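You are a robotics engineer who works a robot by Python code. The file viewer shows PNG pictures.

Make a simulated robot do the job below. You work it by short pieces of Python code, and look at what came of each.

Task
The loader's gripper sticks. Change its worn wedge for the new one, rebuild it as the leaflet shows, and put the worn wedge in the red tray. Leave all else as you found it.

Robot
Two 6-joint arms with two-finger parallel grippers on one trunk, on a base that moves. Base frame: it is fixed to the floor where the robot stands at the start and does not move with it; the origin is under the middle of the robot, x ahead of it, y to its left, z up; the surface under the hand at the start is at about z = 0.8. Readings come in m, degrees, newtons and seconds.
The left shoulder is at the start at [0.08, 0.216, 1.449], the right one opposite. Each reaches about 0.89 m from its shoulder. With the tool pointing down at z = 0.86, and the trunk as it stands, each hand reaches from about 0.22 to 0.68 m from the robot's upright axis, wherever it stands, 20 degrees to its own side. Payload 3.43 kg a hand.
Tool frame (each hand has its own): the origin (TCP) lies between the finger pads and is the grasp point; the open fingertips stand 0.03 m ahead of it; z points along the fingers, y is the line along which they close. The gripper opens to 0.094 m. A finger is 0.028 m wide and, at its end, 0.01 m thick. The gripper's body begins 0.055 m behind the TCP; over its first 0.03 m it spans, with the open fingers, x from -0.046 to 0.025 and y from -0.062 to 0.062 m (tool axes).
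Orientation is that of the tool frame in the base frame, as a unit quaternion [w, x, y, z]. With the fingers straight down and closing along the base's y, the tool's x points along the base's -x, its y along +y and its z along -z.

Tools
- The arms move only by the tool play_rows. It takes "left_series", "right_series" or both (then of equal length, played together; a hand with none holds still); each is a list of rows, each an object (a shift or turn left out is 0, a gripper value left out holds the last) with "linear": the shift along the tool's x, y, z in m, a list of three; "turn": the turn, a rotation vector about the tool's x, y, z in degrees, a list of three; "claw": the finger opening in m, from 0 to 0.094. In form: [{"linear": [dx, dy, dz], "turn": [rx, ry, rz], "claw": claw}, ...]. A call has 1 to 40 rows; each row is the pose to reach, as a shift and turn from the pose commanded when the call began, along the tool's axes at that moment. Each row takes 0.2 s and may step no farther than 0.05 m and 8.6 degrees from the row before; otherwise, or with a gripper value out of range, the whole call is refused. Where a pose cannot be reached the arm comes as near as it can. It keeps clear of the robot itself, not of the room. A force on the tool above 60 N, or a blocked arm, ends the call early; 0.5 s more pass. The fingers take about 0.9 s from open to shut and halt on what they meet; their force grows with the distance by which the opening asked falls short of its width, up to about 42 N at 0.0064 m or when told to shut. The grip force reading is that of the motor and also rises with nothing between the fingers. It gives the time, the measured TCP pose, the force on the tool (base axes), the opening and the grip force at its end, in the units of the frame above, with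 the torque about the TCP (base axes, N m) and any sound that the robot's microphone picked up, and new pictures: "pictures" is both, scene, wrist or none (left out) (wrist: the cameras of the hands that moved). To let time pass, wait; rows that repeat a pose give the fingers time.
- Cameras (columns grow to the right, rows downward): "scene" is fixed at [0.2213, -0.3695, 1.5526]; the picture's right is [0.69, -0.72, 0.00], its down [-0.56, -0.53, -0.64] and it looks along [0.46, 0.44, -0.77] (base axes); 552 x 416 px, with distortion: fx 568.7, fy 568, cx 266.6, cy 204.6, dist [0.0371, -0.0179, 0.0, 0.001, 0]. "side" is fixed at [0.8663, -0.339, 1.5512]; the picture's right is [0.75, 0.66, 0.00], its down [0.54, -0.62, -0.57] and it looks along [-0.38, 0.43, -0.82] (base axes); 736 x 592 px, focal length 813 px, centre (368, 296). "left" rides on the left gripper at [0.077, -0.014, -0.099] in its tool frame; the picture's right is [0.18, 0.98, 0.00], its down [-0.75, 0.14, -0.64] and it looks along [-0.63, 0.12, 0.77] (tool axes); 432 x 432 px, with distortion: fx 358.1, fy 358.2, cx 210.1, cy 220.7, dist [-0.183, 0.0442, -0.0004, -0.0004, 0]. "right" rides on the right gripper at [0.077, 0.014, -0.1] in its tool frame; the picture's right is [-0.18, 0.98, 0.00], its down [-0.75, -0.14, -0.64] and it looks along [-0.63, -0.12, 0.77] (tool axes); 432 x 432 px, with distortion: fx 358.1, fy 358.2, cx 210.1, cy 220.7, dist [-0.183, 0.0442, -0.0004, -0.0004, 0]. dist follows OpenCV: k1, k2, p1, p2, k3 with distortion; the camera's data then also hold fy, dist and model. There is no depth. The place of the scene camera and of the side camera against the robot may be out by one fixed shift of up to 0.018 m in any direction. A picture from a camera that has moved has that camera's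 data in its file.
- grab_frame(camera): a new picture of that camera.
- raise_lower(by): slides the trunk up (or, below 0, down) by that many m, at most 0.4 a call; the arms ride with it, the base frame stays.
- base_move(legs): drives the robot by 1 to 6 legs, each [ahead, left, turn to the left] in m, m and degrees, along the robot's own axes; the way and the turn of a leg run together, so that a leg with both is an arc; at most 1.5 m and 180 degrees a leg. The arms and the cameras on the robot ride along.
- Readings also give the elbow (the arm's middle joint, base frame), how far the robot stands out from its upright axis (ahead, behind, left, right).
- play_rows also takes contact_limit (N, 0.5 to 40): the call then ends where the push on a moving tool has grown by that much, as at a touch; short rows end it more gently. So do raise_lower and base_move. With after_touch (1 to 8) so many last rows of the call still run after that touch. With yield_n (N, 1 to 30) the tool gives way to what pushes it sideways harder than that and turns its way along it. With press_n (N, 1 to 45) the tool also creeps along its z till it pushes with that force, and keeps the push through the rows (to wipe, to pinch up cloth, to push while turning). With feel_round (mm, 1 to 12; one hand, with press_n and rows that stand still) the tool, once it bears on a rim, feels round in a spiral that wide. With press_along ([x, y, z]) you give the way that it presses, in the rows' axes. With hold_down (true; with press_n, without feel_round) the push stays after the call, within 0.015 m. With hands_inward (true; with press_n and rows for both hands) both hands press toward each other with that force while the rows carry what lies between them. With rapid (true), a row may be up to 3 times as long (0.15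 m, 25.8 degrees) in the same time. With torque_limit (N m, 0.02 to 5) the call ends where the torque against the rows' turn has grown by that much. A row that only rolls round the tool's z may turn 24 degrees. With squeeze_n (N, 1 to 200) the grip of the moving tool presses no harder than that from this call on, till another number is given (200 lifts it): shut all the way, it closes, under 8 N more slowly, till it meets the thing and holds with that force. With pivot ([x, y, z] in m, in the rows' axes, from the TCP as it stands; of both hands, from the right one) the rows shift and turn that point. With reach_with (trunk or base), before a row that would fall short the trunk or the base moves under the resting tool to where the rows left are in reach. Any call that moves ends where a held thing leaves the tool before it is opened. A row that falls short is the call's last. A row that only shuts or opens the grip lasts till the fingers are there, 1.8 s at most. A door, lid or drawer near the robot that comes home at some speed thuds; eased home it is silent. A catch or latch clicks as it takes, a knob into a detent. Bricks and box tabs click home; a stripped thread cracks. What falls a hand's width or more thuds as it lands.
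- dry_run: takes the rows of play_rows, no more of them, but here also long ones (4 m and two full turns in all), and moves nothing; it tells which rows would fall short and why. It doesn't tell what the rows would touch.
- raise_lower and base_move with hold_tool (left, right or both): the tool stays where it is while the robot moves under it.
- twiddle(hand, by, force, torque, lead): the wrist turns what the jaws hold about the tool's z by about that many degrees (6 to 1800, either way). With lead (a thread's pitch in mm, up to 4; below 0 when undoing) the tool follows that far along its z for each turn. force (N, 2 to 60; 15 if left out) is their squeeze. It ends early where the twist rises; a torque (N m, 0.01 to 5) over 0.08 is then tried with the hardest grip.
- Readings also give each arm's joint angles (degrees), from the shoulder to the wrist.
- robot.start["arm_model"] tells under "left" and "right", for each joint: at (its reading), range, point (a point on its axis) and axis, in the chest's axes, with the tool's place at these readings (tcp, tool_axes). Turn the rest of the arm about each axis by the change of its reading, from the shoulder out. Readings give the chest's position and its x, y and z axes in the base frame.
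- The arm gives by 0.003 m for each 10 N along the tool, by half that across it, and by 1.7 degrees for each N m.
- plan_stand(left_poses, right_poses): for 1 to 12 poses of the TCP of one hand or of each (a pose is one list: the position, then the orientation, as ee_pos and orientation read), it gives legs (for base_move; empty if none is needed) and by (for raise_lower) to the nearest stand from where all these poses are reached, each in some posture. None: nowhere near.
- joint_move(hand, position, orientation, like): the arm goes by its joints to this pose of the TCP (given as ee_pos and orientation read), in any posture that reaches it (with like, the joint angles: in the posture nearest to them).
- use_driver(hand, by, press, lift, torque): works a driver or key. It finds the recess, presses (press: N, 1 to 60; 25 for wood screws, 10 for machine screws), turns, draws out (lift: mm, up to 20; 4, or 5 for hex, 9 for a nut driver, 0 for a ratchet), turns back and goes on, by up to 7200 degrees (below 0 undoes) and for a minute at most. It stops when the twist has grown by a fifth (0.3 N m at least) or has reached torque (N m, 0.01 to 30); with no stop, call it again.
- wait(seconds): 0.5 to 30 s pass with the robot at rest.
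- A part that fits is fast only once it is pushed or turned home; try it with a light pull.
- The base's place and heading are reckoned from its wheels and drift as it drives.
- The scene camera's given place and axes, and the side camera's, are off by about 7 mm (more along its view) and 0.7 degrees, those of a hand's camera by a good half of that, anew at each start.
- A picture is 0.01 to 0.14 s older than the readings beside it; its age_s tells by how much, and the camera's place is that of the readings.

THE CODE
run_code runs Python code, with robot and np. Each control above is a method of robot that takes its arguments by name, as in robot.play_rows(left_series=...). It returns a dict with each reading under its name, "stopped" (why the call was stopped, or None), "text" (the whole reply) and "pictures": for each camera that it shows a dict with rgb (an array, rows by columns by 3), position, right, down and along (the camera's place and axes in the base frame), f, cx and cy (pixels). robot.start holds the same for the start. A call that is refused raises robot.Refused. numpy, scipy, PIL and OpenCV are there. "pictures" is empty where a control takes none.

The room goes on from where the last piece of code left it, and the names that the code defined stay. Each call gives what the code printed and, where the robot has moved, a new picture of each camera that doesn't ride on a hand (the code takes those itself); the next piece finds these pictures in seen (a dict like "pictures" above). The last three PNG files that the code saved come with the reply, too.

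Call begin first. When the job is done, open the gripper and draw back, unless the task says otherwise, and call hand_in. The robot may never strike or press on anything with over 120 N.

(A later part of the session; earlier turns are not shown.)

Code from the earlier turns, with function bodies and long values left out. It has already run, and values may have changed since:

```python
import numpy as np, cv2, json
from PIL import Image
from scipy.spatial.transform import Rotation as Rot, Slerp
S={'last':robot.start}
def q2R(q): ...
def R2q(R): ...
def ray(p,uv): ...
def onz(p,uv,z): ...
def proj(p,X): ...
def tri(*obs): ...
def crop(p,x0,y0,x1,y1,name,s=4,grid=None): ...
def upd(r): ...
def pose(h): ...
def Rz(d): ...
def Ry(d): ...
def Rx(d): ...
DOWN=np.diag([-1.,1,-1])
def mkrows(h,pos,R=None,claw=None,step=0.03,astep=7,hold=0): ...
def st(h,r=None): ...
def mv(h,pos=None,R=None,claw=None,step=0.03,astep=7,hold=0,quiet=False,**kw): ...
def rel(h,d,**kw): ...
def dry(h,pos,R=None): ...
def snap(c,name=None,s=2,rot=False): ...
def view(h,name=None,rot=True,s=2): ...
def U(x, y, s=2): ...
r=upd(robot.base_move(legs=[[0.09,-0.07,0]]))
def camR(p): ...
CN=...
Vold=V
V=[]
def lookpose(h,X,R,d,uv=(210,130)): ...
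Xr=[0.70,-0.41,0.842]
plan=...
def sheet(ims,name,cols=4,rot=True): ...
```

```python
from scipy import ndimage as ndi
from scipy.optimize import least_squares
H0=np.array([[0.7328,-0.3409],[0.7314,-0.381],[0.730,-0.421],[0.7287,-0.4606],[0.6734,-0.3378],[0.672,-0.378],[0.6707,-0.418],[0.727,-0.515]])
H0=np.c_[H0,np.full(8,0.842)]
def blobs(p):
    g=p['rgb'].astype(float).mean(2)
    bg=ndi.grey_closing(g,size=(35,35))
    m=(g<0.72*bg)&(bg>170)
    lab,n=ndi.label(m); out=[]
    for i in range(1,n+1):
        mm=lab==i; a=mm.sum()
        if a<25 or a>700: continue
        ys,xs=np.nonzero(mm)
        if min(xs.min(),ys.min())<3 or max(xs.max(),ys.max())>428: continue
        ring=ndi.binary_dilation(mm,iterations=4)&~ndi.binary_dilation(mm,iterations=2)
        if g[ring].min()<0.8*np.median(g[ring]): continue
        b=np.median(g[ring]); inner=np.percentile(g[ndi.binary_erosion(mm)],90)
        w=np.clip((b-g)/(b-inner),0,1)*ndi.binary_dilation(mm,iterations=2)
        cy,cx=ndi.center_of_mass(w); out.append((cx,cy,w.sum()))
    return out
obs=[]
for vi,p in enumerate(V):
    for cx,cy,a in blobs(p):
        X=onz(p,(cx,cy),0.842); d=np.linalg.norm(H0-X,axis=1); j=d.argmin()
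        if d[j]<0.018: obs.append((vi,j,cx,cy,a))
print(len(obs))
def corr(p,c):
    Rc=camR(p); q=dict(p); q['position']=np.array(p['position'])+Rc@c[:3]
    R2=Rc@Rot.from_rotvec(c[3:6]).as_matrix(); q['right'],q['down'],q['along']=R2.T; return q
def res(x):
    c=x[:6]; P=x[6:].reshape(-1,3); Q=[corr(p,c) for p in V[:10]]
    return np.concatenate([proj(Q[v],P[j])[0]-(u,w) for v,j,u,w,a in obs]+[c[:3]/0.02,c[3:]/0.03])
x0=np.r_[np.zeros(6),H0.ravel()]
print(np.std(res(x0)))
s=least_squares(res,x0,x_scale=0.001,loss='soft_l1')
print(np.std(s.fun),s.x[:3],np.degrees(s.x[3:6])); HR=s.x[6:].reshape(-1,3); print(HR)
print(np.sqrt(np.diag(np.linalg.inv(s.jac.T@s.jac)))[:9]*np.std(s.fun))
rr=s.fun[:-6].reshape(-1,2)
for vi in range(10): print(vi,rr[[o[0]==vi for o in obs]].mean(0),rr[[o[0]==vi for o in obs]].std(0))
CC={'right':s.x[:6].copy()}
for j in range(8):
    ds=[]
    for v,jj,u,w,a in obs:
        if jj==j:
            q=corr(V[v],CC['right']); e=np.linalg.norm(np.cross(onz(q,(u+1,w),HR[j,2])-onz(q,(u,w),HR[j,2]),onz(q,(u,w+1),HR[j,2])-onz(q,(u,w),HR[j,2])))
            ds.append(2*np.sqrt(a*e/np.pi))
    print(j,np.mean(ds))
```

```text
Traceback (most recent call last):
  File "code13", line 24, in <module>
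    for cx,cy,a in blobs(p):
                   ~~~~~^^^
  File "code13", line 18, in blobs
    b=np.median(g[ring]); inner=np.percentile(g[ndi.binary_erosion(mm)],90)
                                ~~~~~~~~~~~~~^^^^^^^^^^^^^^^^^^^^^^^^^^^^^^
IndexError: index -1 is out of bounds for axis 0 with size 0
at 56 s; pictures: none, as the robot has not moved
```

```python
def blobs(p):
    g=p['rgb'].astype(float).mean(2)
    bg=ndi.grey_closing(g,size=(35,35))
    m=(g<0.72*bg)&(bg>170)
    lab,n=ndi.label(m); out=[]
    for i in range(1,n+1):
        mm=lab==i; a=mm.sum()
        if a<25 or a>700 or ndi.binary_erosion(mm).sum()<5: continue
        ys,xs=np.nonzero(mm)
        if min(xs.min(),ys.min())<3 or max(xs.max(),ys.max())>428: continue
        ring=ndi.binary_dilation(mm,iterations=4)&~ndi.binary_dilation(mm,iterations=2)
        if g[ring].min()<0.8*np.median(g[ring]): continue
        b=np.median(g[ring]); inner=np.percentile(g[ndi.binary_erosion(mm)],90)
        w=np.clip((b-g)/(b-inner),0,1)*ndi.binary_dilation(mm,iterations=2)
        cy,cx=ndi.center_of_mass(w); out.append((cx,cy,w.sum()))
    return out
obs=[]
for vi,p in enumerate(V):
    for cx,cy,a in blobs(p):
        X=onz(p,(cx,cy),0.842); d=np.linalg.norm(H0-X,axis=1); j=d.argmin()
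        if d[j]<0.018: obs.append((vi,j,cx,cy,a))
print(len(obs))
def corr(p,c):
    Rc=camR(p); q=dict(p); q['position']=np.array(p['position'])+Rc@c[:3]
    R2=Rc@Rot.from_rotvec(c[3:6]).as_matrix(); q['right'],q['down'],q['along']=R2.T; return q
def res(x):
    c=x[:6]; P=x[6:].reshape(-1,3); Q=[corr(p,c) for p in V[:10]]
    return np.concatenate([proj(Q[v],P[j])[0]-(u,w) for v,j,u,w,a in obs]+[c[:3]/0.02,c[3:]/0.03])
x0=np.r_[np.zeros(6),H0.ravel()]
print(np.std(res(x0)))
s=least_squares(res,x0,x_scale=0.001,loss='soft_l1')
print(np.std(s.fun),s.x[:3],np.degrees(s.x[3:6])); HR=s.x[6:].reshape(-1,3); print(HR)
print(np.sqrt(np.diag(np.linalg.inv(s.jac.T@s.jac)))[:9]*np.std(s.fun))
rr=s.fun[:-6].reshape(-1,2)
for vi in range(10): print(vi,rr[[o[0]==vi for o in obs]].mean(0),rr[[o[0]==vi for o in obs]].std(0))
CC={'right':s.x[:6].copy()}
for j in range(8):
    ds=[]
    for v,jj,u,w,a in obs:
        if jj==j:
            q=corr(V[v],CC['right']); e=np.linalg.norm(np.cross(onz(q,(u+1,w),HR[j,2])-onz(q,(u,w),HR[j,2]),onz(q,(u,w+1),HR[j,2])-onz(q,(u,w),HR[j,2])))
            ds.append(2*np.sqrt(a*e/np.pi))
    print(j,np.mean(ds))
```

```text
65
7.36043705198105
0.9764255494414129 [ 0.0026  0.0026 -0.0076] [-0.4905 -0.7031 -0.0845]
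[[ 0.7439 -0.3354  0.837 ]
 [ 0.7423 -0.3782  0.8364]
 [ 0.7401 -0.4212  0.8367]
 [ 0.7378 -0.4641  0.837 ]
 [ 0.6799 -0.3319  0.8358]
 [ 0.6778 -0.375   0.8363]
 [ 0.6756 -0.418   0.8364]
 [ 0.7343 -0.5229  0.8375]]
[0.0011 0.0021 0.0058 0.0051 0.0066 0.0102 0.0016 0.0021 0.0014]
0 [0.132  1.2007] [0.463  0.1541]
1 [0.5449 1.089 ] [0.3274 0.4888]
2 [-0.4613  0.3958] [0.2971 0.1692]
3 [0.5391 0.0391] [0.2966 0.1851]
4 [ 0.2707 -1.5202] [0.39   0.7478]
5 [-0.3957 -2.0951] [0.1341 0.2249]
6 [0.6892 0.6578] [0.4257 0.2468]
7 [-0.2216 -2.3778] [0.294 0.678]
8 [-0.9294  0.0269] [0.3361 0.2868]
9 [-0.2349  0.1537] [0.4669 0.1506]
0 0.007639274636372473
1 0.007768436703424597
2 0.007708660520143913
3 0.007736298784247234
4 0.01011853234713548
5 0.01017210114218041
6 0.010114088183396602
7 0.017037610613354494
at 56 s; pictures: none, as the robot has not moved
```

```python
for P in [(0.66,-0.32,0.99),(0.66,-0.48,0.99),(0.60,-0.40,0.99),(0.72,-0.40,0.99),(0.70,-0.36,0.90),(0.70,-0.44,0.90),(0.66,-0.40,1.02)]:
    mv('right',P,DOWN,quiet=True); view('right')
mv('right',(0.71,-0.41,0.91),DOWN)
FR=[]
for w in [0.094,0.07,0.045,0.02,0.0]:
    mv('right',claw=w,hold=2); p=view('right'); p['w']=S['last']['right_gripper_width']; FR.append(V.pop())
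mv('right',claw=0.094)
sheet(FR,'a.png',3)
```

```text
view 10
view 11
view 12
view 13
view 14
view 15
view 16
right p [ 0.7088 -0.4109  0.9114] ypr [ 0.1  0.2 -0.3] F [0.0, 0.9, 0.2] T [0.02, 0.02, 0.0] w 0.0938 gf 0.1 stop None
right p [ 0.7088 -0.4109  0.9114] ypr [ 0.1  0.1 -0.3] F [-1.0, -0.4, 0.6] T [0.03, 0.05, 0.0] w 0.0938 gf 0.1 stop None
view 17
right p [ 0.7091 -0.4109  0.911 ] ypr [ 0.1  0.1 -0.3] F [-0.4, -0.1, 0.2] T [-0.02, 0.01, 0.0] w 0.0698 gf 0.1 stop None
view 17
right p [ 0.7091 -0.4121  0.9111] ypr [ 0.1  0.2 -0.3] F [-1.0, -0.5, 0.2] T [-0.02, 0.03, 0.01] w 0.045 gf 0.1 stop None
view 17
right p [ 0.7093 -0.4112  0.9099] ypr [ 0.1  0.2 -0.3] F [0.5, 0.6, -1.1] T [0.02, 0.0, 0.0] w 0.0201 gf 0.0 stop None
view 17
right p [ 0.7084 -0.4113  0.9109] ypr [ 0.1  0.2 -0.3] F [-0.1, -0.2, 0.1] T [0.01, -0.02, -0.01] w 0.0 gf 32.9 stop None
view 17
right p [ 0.7087 -0.4102  0.9101] ypr [ 0.1  0.3 -0.3] F [0.6, -1.3, 0.1] T [0.01, 0.03, 0.02] w 0.094 gf 0.1 stop None
at 80 s; pictures: scene, side, a.png
```

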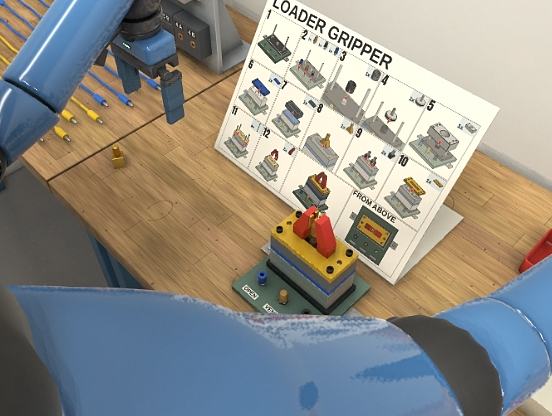

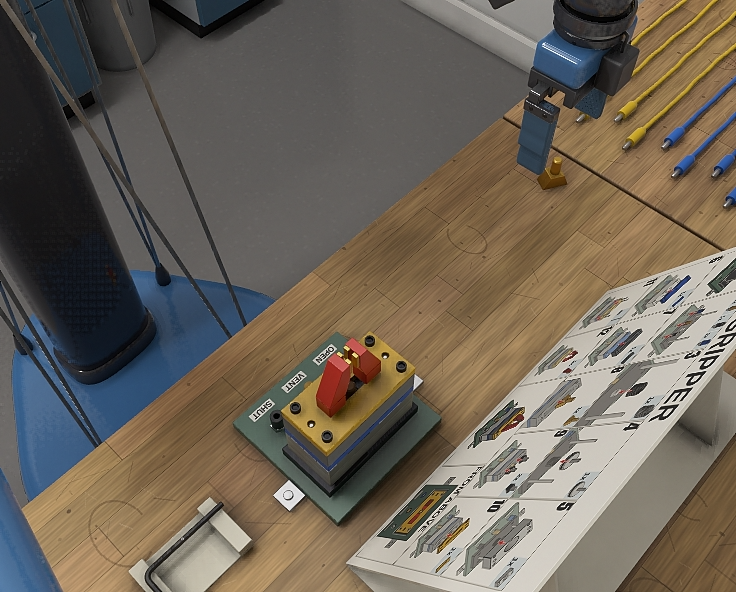

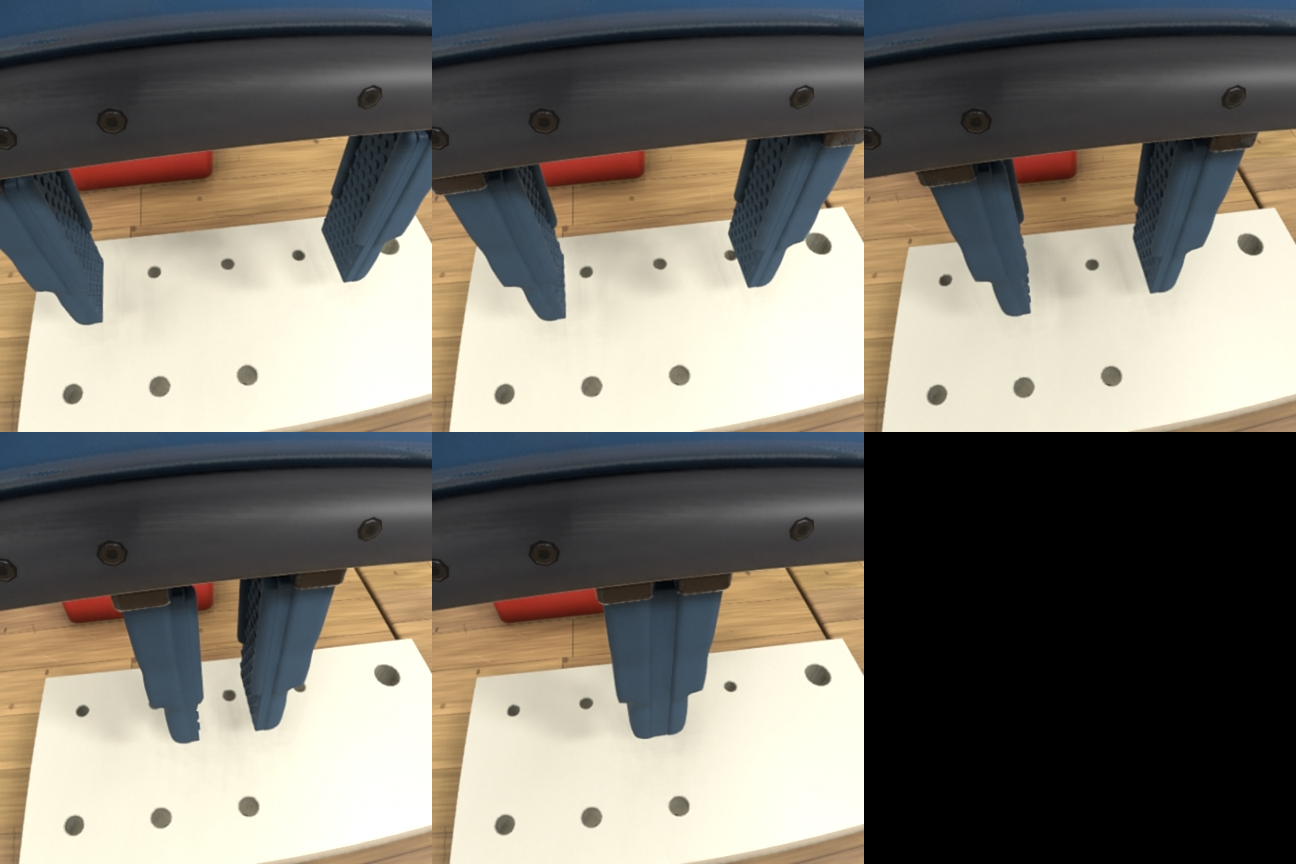

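```python
def pnp(p,P=None,hand='right'):
    P=HR if P is None else P
    q=corr(p,CC[hand]); ob=[]
    for cx,cy,a in blobs(p):
        X=onz(q,(cx,cy),P[0,2]); d=np.linalg.norm(P-X,axis=1); j=d.argmin()
        if d[j]<0.015: ob.append((j,cx,cy))
    return ob
for p in FR: print(p['tp'],p['position'],[(j,round(x,2),round(y,2)) for j,x,y in pnp(p) if j in(4,6)])
def zero(h): return upd(robot.play_rows(**{h+'_series':[{'linear':[0,0,0]}]}))
def raw(h,lin,n=1,**kw): return upd(robot.play_rows(**{h+'_series':[{'linear':(np.array(lin)*(i+1)/n).tolist()} for i in range(n)]},**kw))
for d in [(0,0,0),(0,0,0),(0.03,0,0),(-0.03,0,0),(0,0.03,0),(0,-0.03,0),(0,0,-0.04),(0,0,0.04),(0,-0.03,0),(0,0.03,0)]:
    raw('right',d); a=pose('right')[0]; upd(robot.wait(seconds=0.5)); b=pose('right')[0]; p=snap('right')
    print(d,a,b,p['position'],S['last']['right_joint angles'],S['last']['chest position'],[(j,round(x,2),round(y,2)) for j,x,y in pnp(p) if j in(4,6)])
```

```text
[ 0.7089 -0.4109  0.9113] [ 0.6321 -0.3948  1.0105] [(np.int64(4), np.float64(358.74), np.float64(37.38)), (np.int64(6), np.float64(184.07), np.float64(56.22))]
[ 0.7091 -0.4109  0.9109] [ 0.6322 -0.3948  1.0102] [(np.int64(4), np.float64(358.91), np.float64(37.28)), (np.int64(6), np.float64(183.94), np.float64(56.16))]
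[ 0.709  -0.4121  0.911 ] [ 0.6325 -0.3948  1.0108] [(np.int64(4), np.float64(358.5), np.float64(36.52)), (np.int64(6), np.float64(183.98), np.float64(55.29))]
[ 0.7094 -0.4112  0.91  ] [ 0.6313 -0.3953  1.0109] [(np.int64(4), np.float64(357.27), np.float64(37.92)), (np.int64(6), np.float64(182.63), np.float64(56.88))]
[ 0.7084 -0.4113  0.9109] [ 0.6317 -0.3962  1.0103] [(np.int64(4), np.float64(358.65), np.float64(38.64)), (np.int64(6), np.float64(184.28), np.float64(57.35))]
(0, 0, 0) [ 0.7087 -0.4101  0.9102] [ 0.7086 -0.4101  0.9101] [ 0.6331 -0.3975  1.0104] [12.6, 35.3, 0.0, 50.7, -0.3, -86.3, -12.8] [0.0899, -0.0724, 1.4489] [(np.int64(4), np.float64(358.95), np.float64(37.2)), (np.int64(6), np.float64(183.99), np.float64(56.06))]
(0, 0, 0) [ 0.7086 -0.4101  0.91  ] [ 0.7086 -0.4101  0.9101] [ 0.6331 -0.3975  1.0104] [12.6, 35.3, 0.0, 50.7, -0.3, -86.3, -12.8] [0.0899, -0.0724, 1.4489] [(np.int64(4), np.float64(358.95), np.float64(37.23)), (np.int64(6), np.float64(184.01), np.float64(56.09))]
(0.03, 0, 0) [ 0.6825 -0.4098  0.9121] [ 0.6823 -0.4098  0.9124] [ 0.6046 -0.3955  1.0109] [13.2, 29.2, 0.0, 61.3, -0.3, -90.8, -13.4] [0.0915, -0.0721, 1.4489] [(np.int64(4), np.float64(355.47), np.float64(94.1)), (np.int64(6), np.float64(194.93), np.float64(111.36))]
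(-0.03, 0, 0) [ 0.7129 -0.4102  0.9107] [ 0.7117 -0.4095  0.9111] [ 0.6346 -0.3965  1.0103] [12.5, 35.9, 0.0, 49.8, -0.3, -85.9, -12.7] [0.0909, -0.0717, 1.4493] [(np.int64(4), np.float64(357.39), np.float64(31.51)), (np.int64(6), np.float64(182.07), np.float64(50.46))]
(0, 0.03, 0) [ 0.7113 -0.3812  0.9085] [ 0.7112 -0.3812  0.9088] [ 0.6354 -0.3681  1.0093] [9.6, 34.6, 0.0, 52.0, -0.3, -86.8, -9.8] [0.0907, -0.0712, 1.4493] [(np.int64(4), np.float64(295.83), np.float64(39.48)), (np.int64(6), np.float64(121.63), np.float64(63.54))]
(0, -0.03, 0) [ 0.7107 -0.4097  0.9113] [ 0.7109 -0.4098  0.9113] [ 0.6348 -0.3961  1.0117] [12.5, 35.5, 0.0, 50.5, -0.3, -86.3, -12.6] [0.0908, -0.0719, 1.4493] [(np.int64(4), np.float64(355.84), np.float64(33.95)), (np.int64(6), np.float64(181.08), np.float64(52.98))]
(0, 0, -0.04) [ 0.7104 -0.4107  0.9501] [ 0.7108 -0.4108  0.9506] [ 0.6347 -0.3962  1.0505] [12.5, 34.7, 0.0, 59.3, -0.3, -94.1, -12.7] [0.0905, -0.0716, 1.4493] [(np.int64(4), np.float64(332.69), np.float64(18.06)), (np.int64(6), np.float64(187.56), np.float64(34.41))]
(0, 0, 0.04) [ 0.7102 -0.4116  0.9111] [ 0.7097 -0.4113  0.9111] [ 0.6328 -0.3972  1.0109] [12.6, 35.5, 0.0, 50.5, -0.3, -86.2, -12.7] [0.0908, -0.0718, 1.4493] [(np.int64(4), np.float64(357.81), np.float64(35.56)), (np.int64(6), np.float64(183.1), np.float64(54.35))]
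(0, -0.03, 0) [ 0.7085 -0.4413  0.9098] [ 0.7085 -0.4413  0.9097] [ 0.6325 -0.4273  1.0113] [15.6, 37.3, 0.0, 47.3, -0.3, -84.8, -15.8] [0.0908, -0.0722, 1.4493] [(np.int64(6), np.float64(249.96), np.float64(43.98))]
(0, 0.03, 0) [ 0.7098 -0.4096  0.9135] [ 0.71   -0.4103  0.9114] [ 0.6326 -0.3966  1.0107] [12.6, 35.5, 0.0, 50.7, -0.3, -86.4, -12.8] [0.0907, -0.0712, 1.4493] [(np.int64(4), np.float64(357.64), np.float64(34.54)), (np.int64(6), np.float64(183.31), np.float64(53.35))]
at 92 s; pictures: scene, side
```

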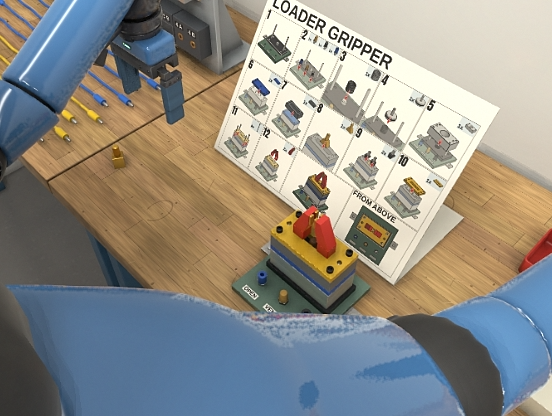

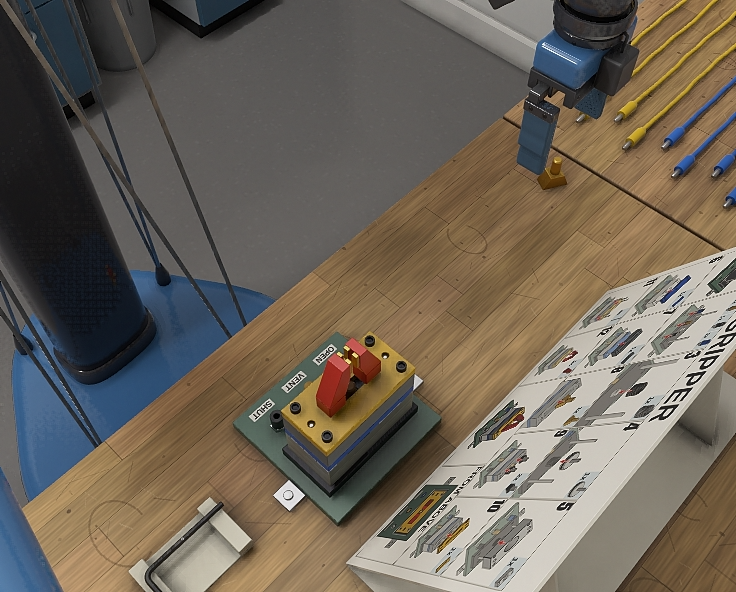

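```python
allR=Vold+V+FR
CN['right']=(np.mean([v['tR'].T@(v['position']-v['tp']) for v in allR],0),Rot.from_matrix([v['tR'].T@camR(v) for v in allR]).mean().as_matrix())
print(CN['right'], np.std([v['tR'].T@(v['position']-v['tp']) for v in allR],0), np.std([Rot.from_matrix(CN['right'][1].T@v['tR'].T@camR(v)).as_rotvec(degrees=True) for v in allR],0))
def toolpose(p):
    t,Rc=CN[p['hand']]
    R=Rot.from_matrix([p['tR'],camR(p)@Rc.T]).mean().as_matrix()
    return 0.5*(p['tp']+np.array(p['position'])-R@t),R
def camfrom(p,tp,tR,c):
    t,Rc=CN[p['hand']]; q=dict(p); q['position']=tp+tR@(t+c[:3])
    q['right'],q['down'],q['along']=(tR@Rot.from_rotvec(c[3:6]).as_matrix()@Rc).T; q['tp']=tp;q['tR']=tR; return q
VR=V[:17]+FR[2:3]
obs=[(vi,j,x,y) for vi,p in enumerate(VR) for j,x,y in pnp(p)]
print(len(obs))
def BA(VR,obs,P0,extra=None,sp=0.0007,sr=0.002):
    TP=[toolpose(p) for p in VR]; n=len(VR); m=len(P0)
    byv=[[o for o in obs if o[0]==i] for i in range(n)]
    def res(x):
        c=x[:6]; P=x[6:6+3*m].reshape(-1,3); D=x[6+3*m:].reshape(-1,6); out=[]
        for i,p in enumerate(VR):
            if not byv[i]: continue
            q=camfrom(p,TP[i][0]+D[i,:3],Rot.from_rotvec(D[i,3:]).as_matrix()@TP[i][1],c)
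            out.append(((proj(q,P[[o[1] for o in byv[i]]])-np.array([o[2:4] for o in byv[i]]))/0.3).ravel())
        out+= [D[:,:3].ravel()/sp,D[:,3:].ravel()/sr,c[:3]/0.004,c[3:]/0.007]
        if extra: out.append(extra(c,P))
        return np.concatenate(out)
    s=least_squares(res,np.r_[np.zeros(6),P0.ravel(),np.zeros(6*n)],x_scale=0.001)
    sd=np.sqrt(np.diag(np.linalg.inv(s.jac.T@s.jac)))
    D=s.x[6+3*m:].reshape(-1,6)
    print('rms px',np.std(s.fun[:2*len(obs)])*0.3,'c',s.x[:3],np.degrees(s.x[3:6]),'sd',sd[:3],np.degrees(sd[3:6]),'D',D[:,:3].std(0),np.degrees(D[:,3:].std(0)))
    return s.x[:6],s.x[6:6+3*m].reshape(-1,3),D
cR,HR2,D=BA(VR,obs,HR); print(HR2)
def toolcam(p,c): return camfrom(p,np.zeros(3),np.eye(3),c)
ims=[]
for p in FR[:4]:
    q=toolcam(p,cR); im=cv2.resize(p['rgb'],None,fx=4,fy=4,interpolation=cv2.INTER_CUBIC)
    for sx in(-1,1):
        for sy in(-1,1):
            u=proj(q,[sx*0.014,sy*p['w']/2,0.03])[0]; cv2.circle(im,tuple(((u+0.5)*4-0.5).round().astype(int)),3,(255,0,0),-1)
    ims.append(im[400:900,200:1600])
Image.fromarray(np.vstack(ims[:3])).save('a.png')
```

```text
(array([ 0.0773,  0.0146, -0.0995]), array([[-0.1843, -0.7537, -0.6308],
       [ 0.9829, -0.1413, -0.1183],
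       [ 0.0001, -0.6418,  0.7668]])) [0.0009 0.001  0.0007] [0.0714 0.0862 0.0933]
111
rms px 0.07631027244437641 c [-0.0055 -0.0012  0.0023] [ 0.039   0.1396 -0.2504] sd [0.0005 0.0005 0.0015] [0.0893 0.0965 0.1979] D [0.0003 0.0004 0.0003] [0.0212 0.0259 0.0407]
[[ 0.7403 -0.3402  0.84  ]
 [ 0.7387 -0.3801  0.8398]
 [ 0.7371 -0.4202  0.8398]
 [ 0.7355 -0.4601  0.8398]
 [ 0.6803 -0.3378  0.8398]
 [ 0.6787 -0.3778  0.8399]
 [ 0.6771 -0.4178  0.8398]
 [ 0.7333 -0.5152  0.8396]]
at 92 s; pictures: a.png
```

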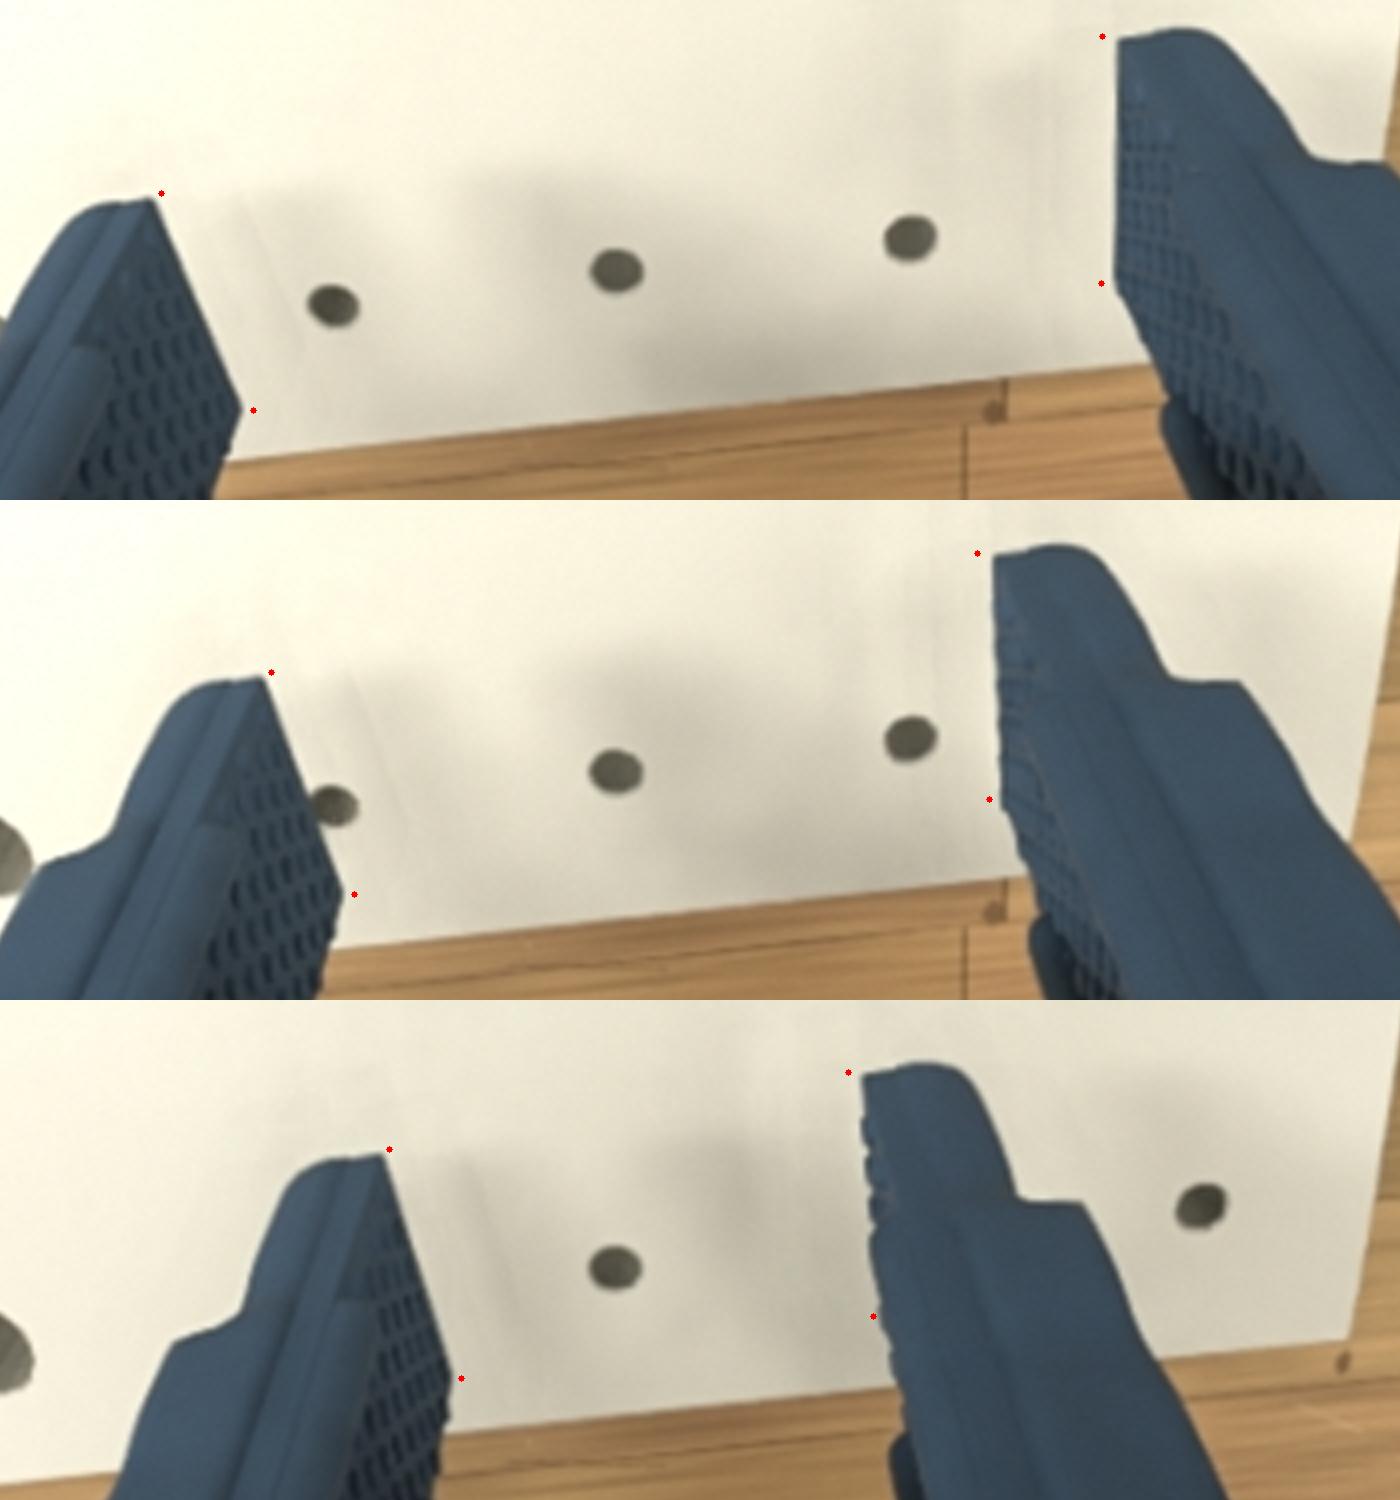

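```python
CC={'right':cR}; HR=HR2
E={h:[*pose(h),1] for h in('left','right')}
def meas(h): return pose(h)
def est(h): return E[h][0].copy(),E[h][1].copy()
def fuse(h,reset=False):
    p,R=meas(h)
    if reset or np.linalg.norm(p-E[h][0])>0.005 and np.linalg.norm(S['last'][h+'_wrist_force'])<2.5:
        E[h]=[p,R,1]; return
    if np.linalg.norm(S['last'][h+'_wrist_force'])>2.5: return
    E[h][2]+=1; g=max(1/E[h][2],0.12)
    E[h][0]=E[h][0]+g*(p-E[h][0])
    E[h][1]=E[h][1]@Rot.from_rotvec(g*Rot.from_matrix(E[h][1].T@R).as_rotvec()).as_matrix()
SKIP=('clock','left_','right_','trunk travel','robot x','stands out','chest ')
def extras(r): return [l for l in r['text'].split('\n') if not l.startswith(SKIP) or 'sound' in l]
def play(h,rows,quiet=False,**kw):
    r=upd(robot.play_rows(**{h+'_series':rows},**kw)); ex=extras(r)
    odd=r['stopped'] or any('reach' in l for l in ex) or any(k in kw for k in('press_n','yield_n','reach_with'))
    if odd: fuse(h,True)
    else:
        p,R=est(h); L=rows[-1]
        E[h][0]=p+R@np.array(L.get('linear',[0,0,0]),float); E[h][1]=R@Rot.from_rotvec(np.array(L.get('turn',[0,0,0]),float),degrees=True).as_matrix(); fuse(h)
    if not quiet: st(h)
    if ex: print('  >>',ex)
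    return r
def mkrows(h,pos,R=None,claw=None,step=0.03,astep=7,hold=0):
    p0,R0=est(h)
    pos=p0 if pos is None else np.array(pos,float)
    R=R0 if R is None else R
    d=R0.T@(pos-p0); rv=Rot.from_matrix(R0.T@R).as_rotvec(degrees=True)
    n=max(1,int(np.ceil(max(np.linalg.norm(d)/step,np.linalg.norm(rv)/astep))))
    rows=[]
    for i in list(range(1,n+1))+[n]*hold:
        row={'linear':(d*i/n).tolist(),'turn':(rv*i/n).tolist()}
        if claw is not None: row['claw']=claw
        rows.append(row)
    return rows
def mv(h,pos=None,R=None,claw=None,step=0.03,astep=7,hold=0,quiet=False,**kw):
    rows=mkrows(h,pos,R,claw,step,astep,hold); assert len(rows)<=40,len(rows)
    return play(h,rows,quiet,**kw)
def rel(h,d,**kw): return mv(h,est(h)[0]+np.array(d,float),**kw)
def st(h,r=None):
    r=S['last']; p,R=pose(h)
    e=Rot.from_matrix(R@DOWN.T).as_euler('ZYX',degrees=True)
    print(h,'p',p,'est',E[h][0],'ypr',e.round(1),'F',r.get(h+'_mean force',r[h+'_wrist_force']),'T',r[h+'_ft_torque'],'w',r[h+'_gripper_width'],'gf',r[h+'_gripper_force'],'stop',r.get('stopped'))
def view(h,name=None,s=2):
    upd(robot.wait(seconds=0.5))
    p=snap(h,name,s=s,rot=True); p['tp'],p['tR']=pose(h); p['hand']=h; p['raw']=dict(p)
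    if h in CC:
        tp,tR=toolpose(p); p=camfrom(p,tp,tR,CC[h])
    return p
Xa=[0.62,-0.085,0.895]
mv('right',[0.64,-0.25,1.02],DOWN)
AV=[]
for yaw,P in [(0,(0.60,-0.085,1.015)),(45,(0.605,-0.10,1.015)),(90,(0.62,-0.11,1.015)),(90,(0.62,-0.07,1.015)),(0,(0.65,-0.085,1.015)),(-45,(0.605,-0.07,1.015)),(-90,(0.62,-0.06,1.015))]:
    mv('right',P,Rz(yaw)@DOWN); AV.append(view('right'))
sheet(AV,'a.png',4)
```

```text
right p [ 0.6362 -0.2503  1.0201] est [ 0.6381 -0.2501  1.02  ] ypr [ 0.1 -0.   0.2] F [0.2, 0.1, 0.3] T [0.0, 0.01, 0.0] w 0.094 gf 0.2 stop None
  >> ["right joints allow a turn about the tool's z of: [160.0, -170.0]"]
right p [ 0.601  -0.0848  1.0149] est [ 0.6003 -0.0849  1.015 ] ypr [ 0.1 -0.   0.2] F [0.3, -0.6, 0.2] T [-0.04, 0.0, -0.01] w 0.094 gf 0.1 stop None
  >> ["right joints allow a turn about the tool's z of: [140.0, -190.0]"]
right p [ 0.6047 -0.1011  1.0163] est [ 0.6049 -0.1003  1.0153] ypr [44.9 -0.1  0.1] F [-0.2, 0.6, -0.4] T [0.01, 0.0, 0.01] w 0.094 gf 0.0 stop None
  >> ["right joints allow a turn about the tool's z of: [190.0, -150.0]"]
right p [ 0.6217 -0.1082  1.0154] est [ 0.6203 -0.1096  1.0151] ypr [90.1 -0.1 -0.1] F [0.8, 0.2, 0.5] T [0.01, -0.01, -0.02] w 0.094 gf 0.0 stop None
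  >> ["right joints allow a turn about the tool's z of: [240.0, -100.0]"]
right p [ 0.6203 -0.0699  1.0163] est [ 0.62   -0.07    1.0152] ypr [90.   0.1 -0.1] F [-0.2, 0.3, 0.8] T [0.0, -0.03, 0.01] w 0.094 gf 0.0 stop None
  >> ["right joints allow a turn about the tool's z of: [230.0, -100.0]"]
right p [ 0.6503 -0.0851  1.0163] est [ 0.65   -0.085   1.0152] ypr [-0.2  0.   0. ] F [-0.2, -0.1, 0.5] T [-0.01, 0.01, 0.02] w 0.094 gf 0.0 stop None
  >> ["right joints allow a turn about the tool's z of: [150.0, -190.0]"]
right p [ 0.6052 -0.0699  1.0156] est [ 0.605  -0.07    1.0151] ypr [-45.2  -0.1  -0.1] F [0.2, -0.5, 0.7] T [-0.01, -0.04, -0.03] w 0.094 gf 0.1 stop None
  >> ["right joints allow a turn about the tool's z of: [100.0, -240.0]"]
right p [ 0.6202 -0.0588  1.0135] est [ 0.62   -0.0599  1.0148] ypr [-89.9  -0.2  -0. ] F [0.3, 0.2, 0.1] T [0.0, 0.0, 0.0] w 0.094 gf 0.0 stop None
  >> ["right joints allow a turn about the tool's z of: [50.0, -290.0]"]
at 110 s; pictures: scene, side, a.png
```

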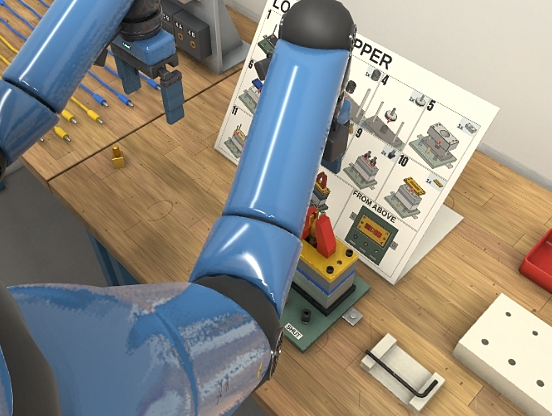

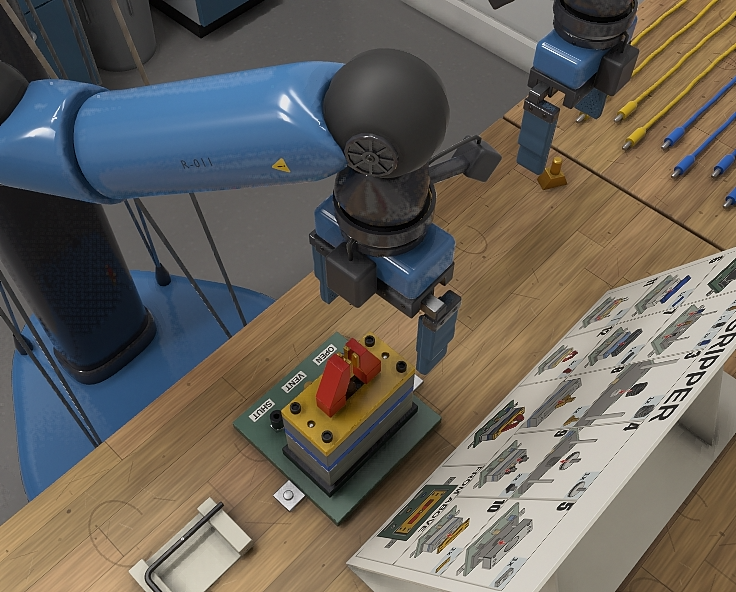

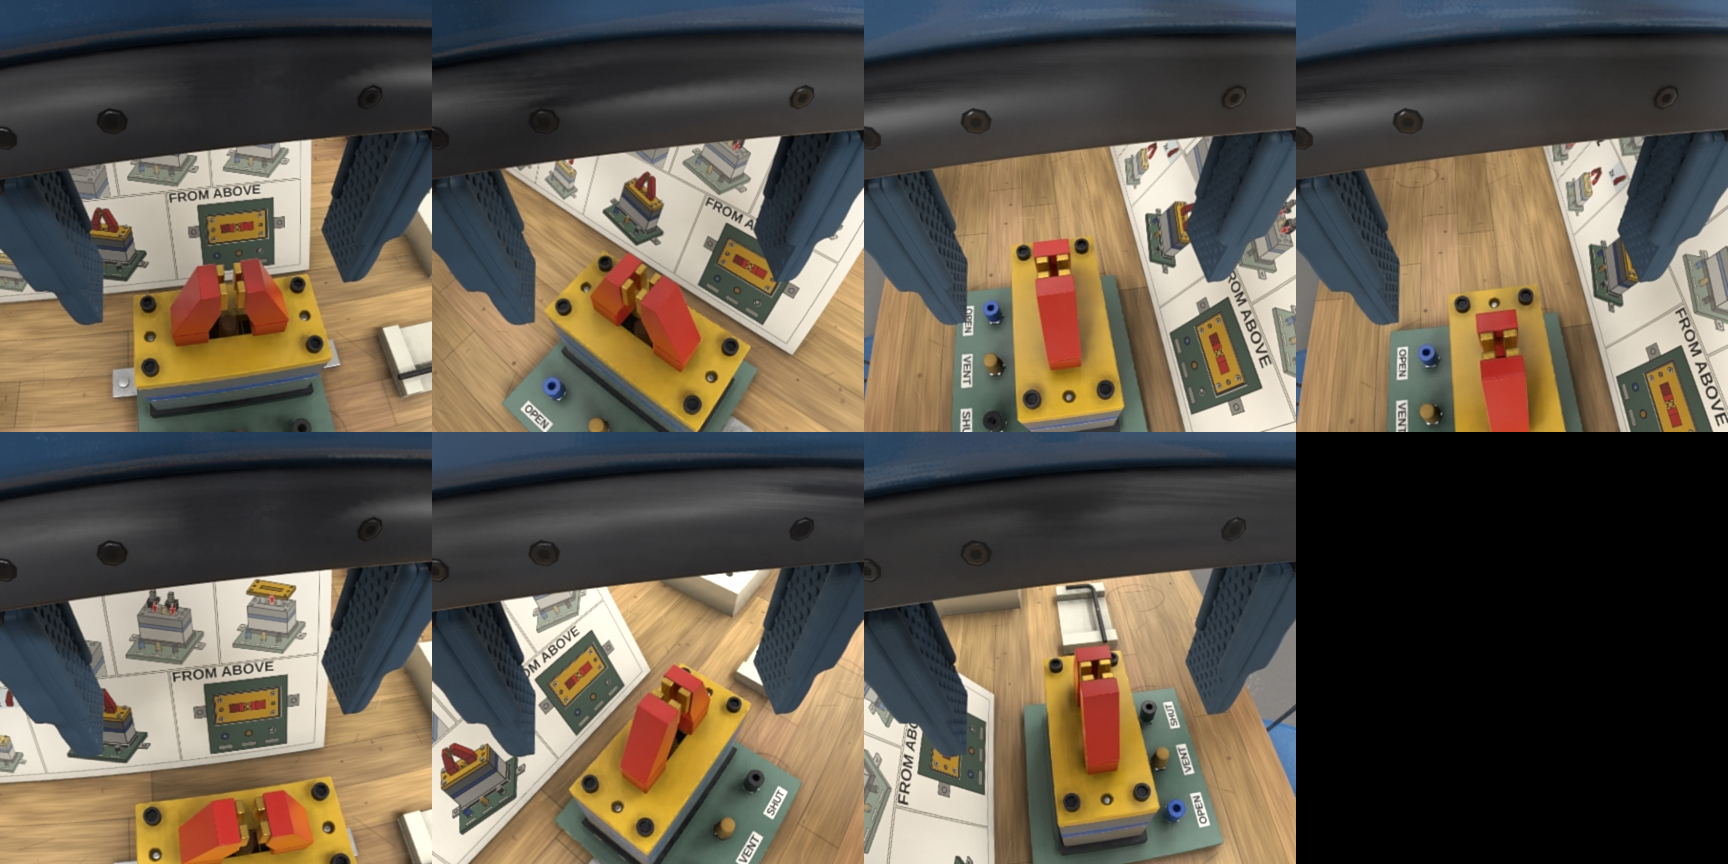

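```python
SKIP=SKIP+('right joints allow','left joints allow')
mv('right',[0.60,-0.34,1.0],DOWN)
LV=[]
for yaw,pit,P in [(0,0,(0.60,0.05,1.02)),(0,0,(0.60,-0.085,1.015)),(0,0,(0.56,-0.085,1.03)),(0,-15,(0.59,-0.06,1.015)),(45,0,(0.605,-0.10,1.015)),(90,0,(0.62,-0.11,1.015)),(0,0,(0.61,-0.12,1.015)),(-45,0,(0.605,-0.07,1.015)),(-90,0,(0.62,-0.06,1.015)),(-90,0,(0.60,-0.01,1.015)),(-90,0,(0.58,0.0,0.96))]:
    mv('left',P,Ry(pit)@Rz(yaw)@DOWN,quiet=True); LV.append(view('left'))
mv('left',[0.58,0.15,1.0],DOWN)
sheet(LV,'a.png',4)
```

```text
right p [ 0.6016 -0.3408  0.9994] est [ 0.6002 -0.3401  0.9999] ypr [ 0.  -0.1  0. ] F [-0.1, 0.3, 0.1] T [0.02, -0.02, 0.03] w 0.094 gf 0.1 stop None
  >> ['left hand out of reach, approached as far as the arm can: row 4 (row 4: joint 5 at its end (1 is at the shoulder); short by 0.028 m and 0.0 degrees)']
  >> ['left hand out of reach, approached as far as the arm can: row 2 (row 2: joint 5 at its end (1 is at the shoulder); short by 0.022 m and 0.0 degrees)']
left p [0.58   0.1503 0.9982] est [0.58   0.15   0.9998] ypr [ 0.  -0.6  0. ] F [-0.8, -0.5, -1.0] T [0.0, -0.01, 0.02] w 0.0939 gf 0.0 stop None
at 140 s; pictures: scene, side, a.png
```

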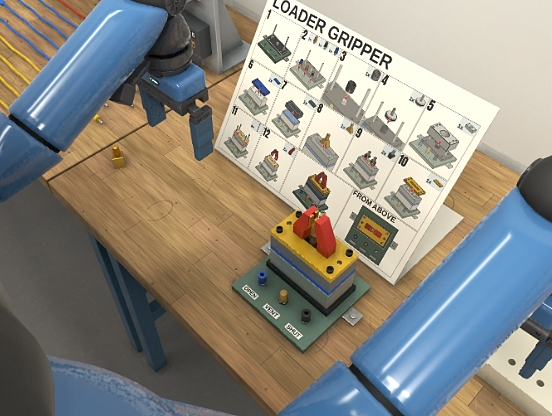

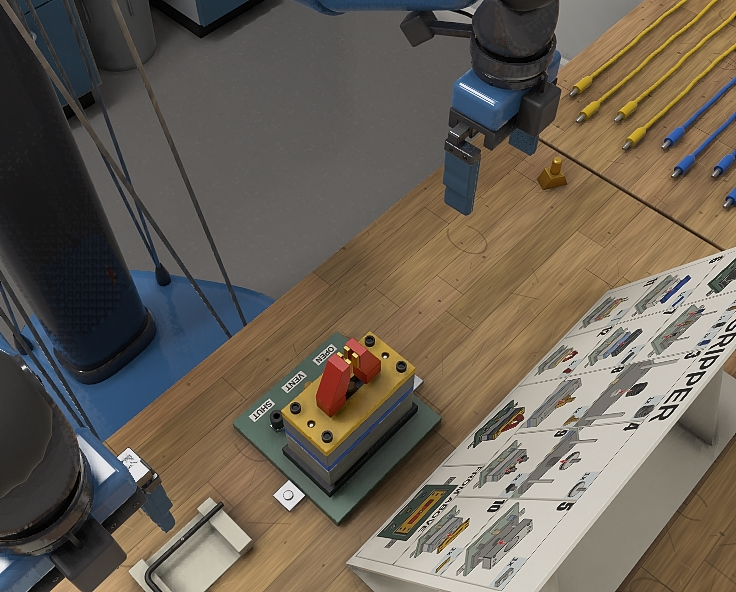

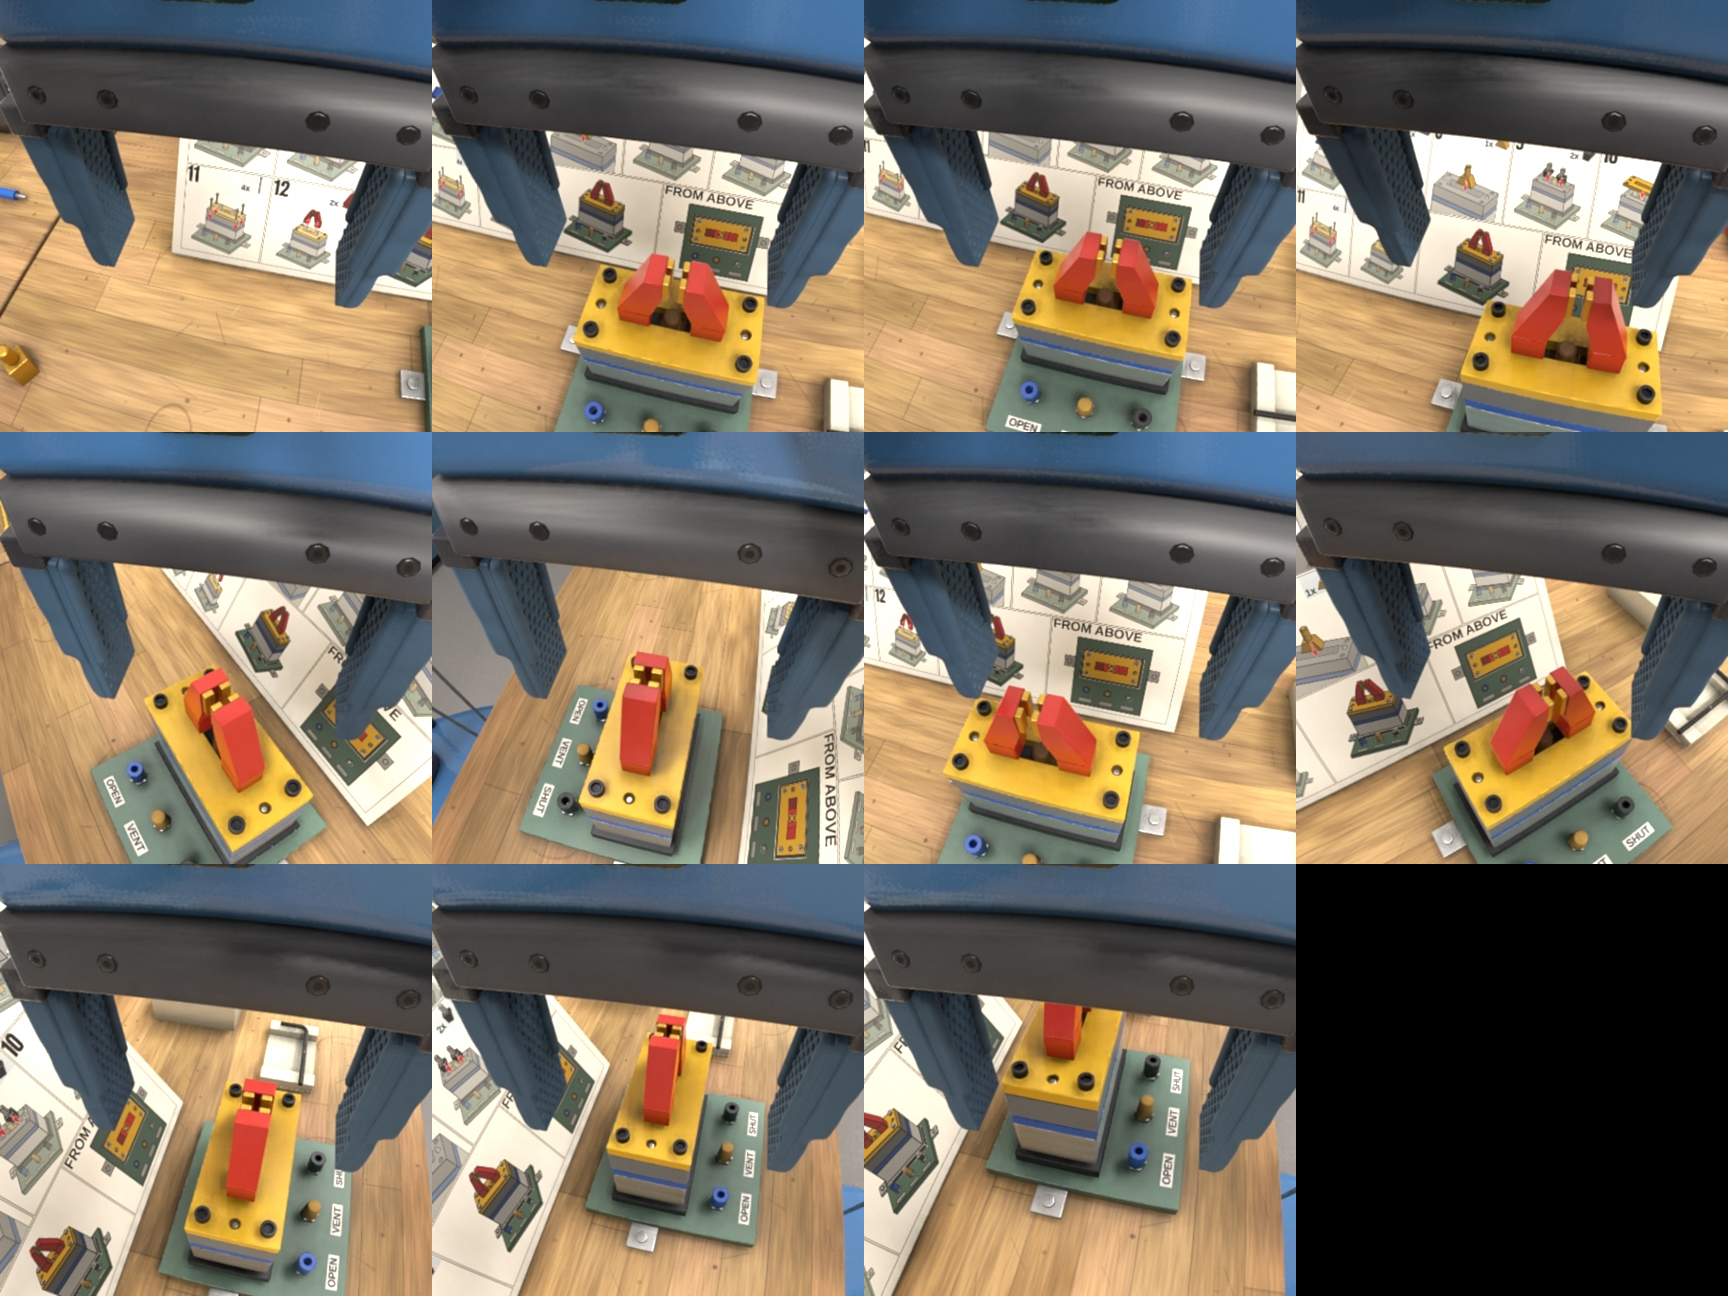

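```python
def headblobs(p,P,rad=0.009):
    out=[]; rgb=p['rgb'].astype(float); g=rgb[...,0]
    for j,X in enumerate(P):
        u=proj(p,X)[0]
        if not(14<u[0]<418 and 14<u[1]<418): continue
        x0,y0=int(max(0,u[0]-32)),int(max(0,u[1]-32)); sub=rgb[y0:y0+64,x0:x0+64]
        yel=(sub[...,0]-sub[...,2]>45)&(sub[...,1]>0.6*sub[...,0])
        lab,n=ndi.label(ndi.binary_opening(~yel,iterations=2)); best=None
        for i in range(1,n+1):
            mm=ndi.binary_fill_holes(lab==i); a=mm.sum()
            if a<90 or a>900 or np.median(sub[mm][:,0])>95: continue
            ys,xs=np.nonzero(mm)
            if xs.min()==0 or ys.min()==0 or xs.max()==sub.shape[1]-1 or ys.max()==sub.shape[0]-1: continue
            ring=ndi.binary_dilation(mm,iterations=3)&~ndi.binary_dilation(mm,iterations=2)
            if yel[ring].mean()<0.97: continue
            ch=sub[...,0]-sub[...,2]; b=np.median(ch[ring]); w=np.clip(1.4-1.8*ch/b,0,1)*ndi.binary_dilation(mm,iterations=2); w[ndi.binary_erosion(mm,iterations=2)]=1
            cy,cx=ndi.center_of_mass(w); d=np.hypot(cx+x0-u[0],cy+y0-u[1])
            if d<22 and (best is None or d<best[0]): best=(d,cx+x0,cy+y0)
        if best: out.append((j,best[1],best[2]))
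    return out
def UU(x,y): return (431-x,431-y)
SC0=np.array([tri((AV[0],UU(*a)),(AV[1],UU(b[0]-432,b[1])),(AV[2],UU(c[0]-864,c[1])))[0] for a,b,c in [((150,367),(563,306),(1023,252)),((148,303),(604,263),(1081,245)),((297,284),(730,347),(1105,388)),((313,343),(692,404),(1032,398))]])
print(SC0)
oR=[(i,)+o for i,p in enumerate(AV) for o in headblobs(p,SC0)]
SC=np.array([tri(*[(AV[o[0]],o[2:]) for o in oR if o[1]==j])[0] for j in range(4)])
print(SC,len(oR)); print([tri(*[(AV[o[0]],o[2:]) for o in oR if o[1]==j])[1] for j in range(4)])
CN['left']=(np.mean([v['tR'].T@(v['position']-v['tp']) for v in LV],0),Rot.from_matrix([v['tR'].T@camR(v) for v in LV]).mean().as_matrix())
oL=[(i,)+o for i,p in enumerate(LV) for o in headblobs(p,SC)]
print(len(oL))
cL,SCL,D=BA(LV,oL,SC,extra=lambda c,P:np.r_[((P-P.mean(0))-(SC-SC.mean(0))).ravel()/0.0004,(P.mean(0)-SC.mean(0))/0.0015]); print(SCL, SCL.mean(0)-SC.mean(0))
p=LV[0]; q=toolcam(p,cL); im=cv2.resize(p['rgb'],None,fx=4,fy=4,interpolation=cv2.INTER_CUBIC)
for sx in(-1,1):
    for sy in(-1,1):
        u=proj(q,[sx*0.014,sy*0.047,0.03])[0]; cv2.circle(im,tuple(((u+0.5)*4-0.5).round().astype(int)),3,(255,0,0),-1)
Image.fromarray(im[400:1000,200:1600]).save('a.png')
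```

```text
[[ 0.5906 -0.042   0.9082]
 [ 0.6302 -0.0437  0.9089]
 [ 0.6266 -0.139   0.9085]
 [ 0.5872 -0.1372  0.9079]]
[[ 0.5911 -0.0413  0.9071]
 [ 0.6311 -0.0427  0.9076]
 [ 0.6274 -0.1389  0.9063]
 [ 0.5872 -0.1374  0.908 ]] 21
[[0.0003, 0.0011, 0.0007, 0.0002, 0.0009, 0.0007], [0.0004, 0.0005, 0.0005, 0.0005, 0.0009, 0.0007], [0.0005, 0.0011, 0.0008, 0.0004, 0.0004], [0.0003, 0.0011, 0.0006, 0.0008]]
28
rms px 0.07723907131780963 c [ 0.0057  0.0009 -0.0047] [-0.1201  0.305  -0.2876] sd [0.0009 0.001  0.0015] [0.2149 0.215  0.1881] D [0.0003 0.0003 0.0003] [0.021  0.0177 0.0187]
[[ 0.5907 -0.0412  0.906 ]
 [ 0.6308 -0.0429  0.9058]
 [ 0.627  -0.1387  0.9055]
 [ 0.5868 -0.137   0.9062]] [-0.0004  0.0001 -0.0014]
at 140 s; pictures: a.png
```

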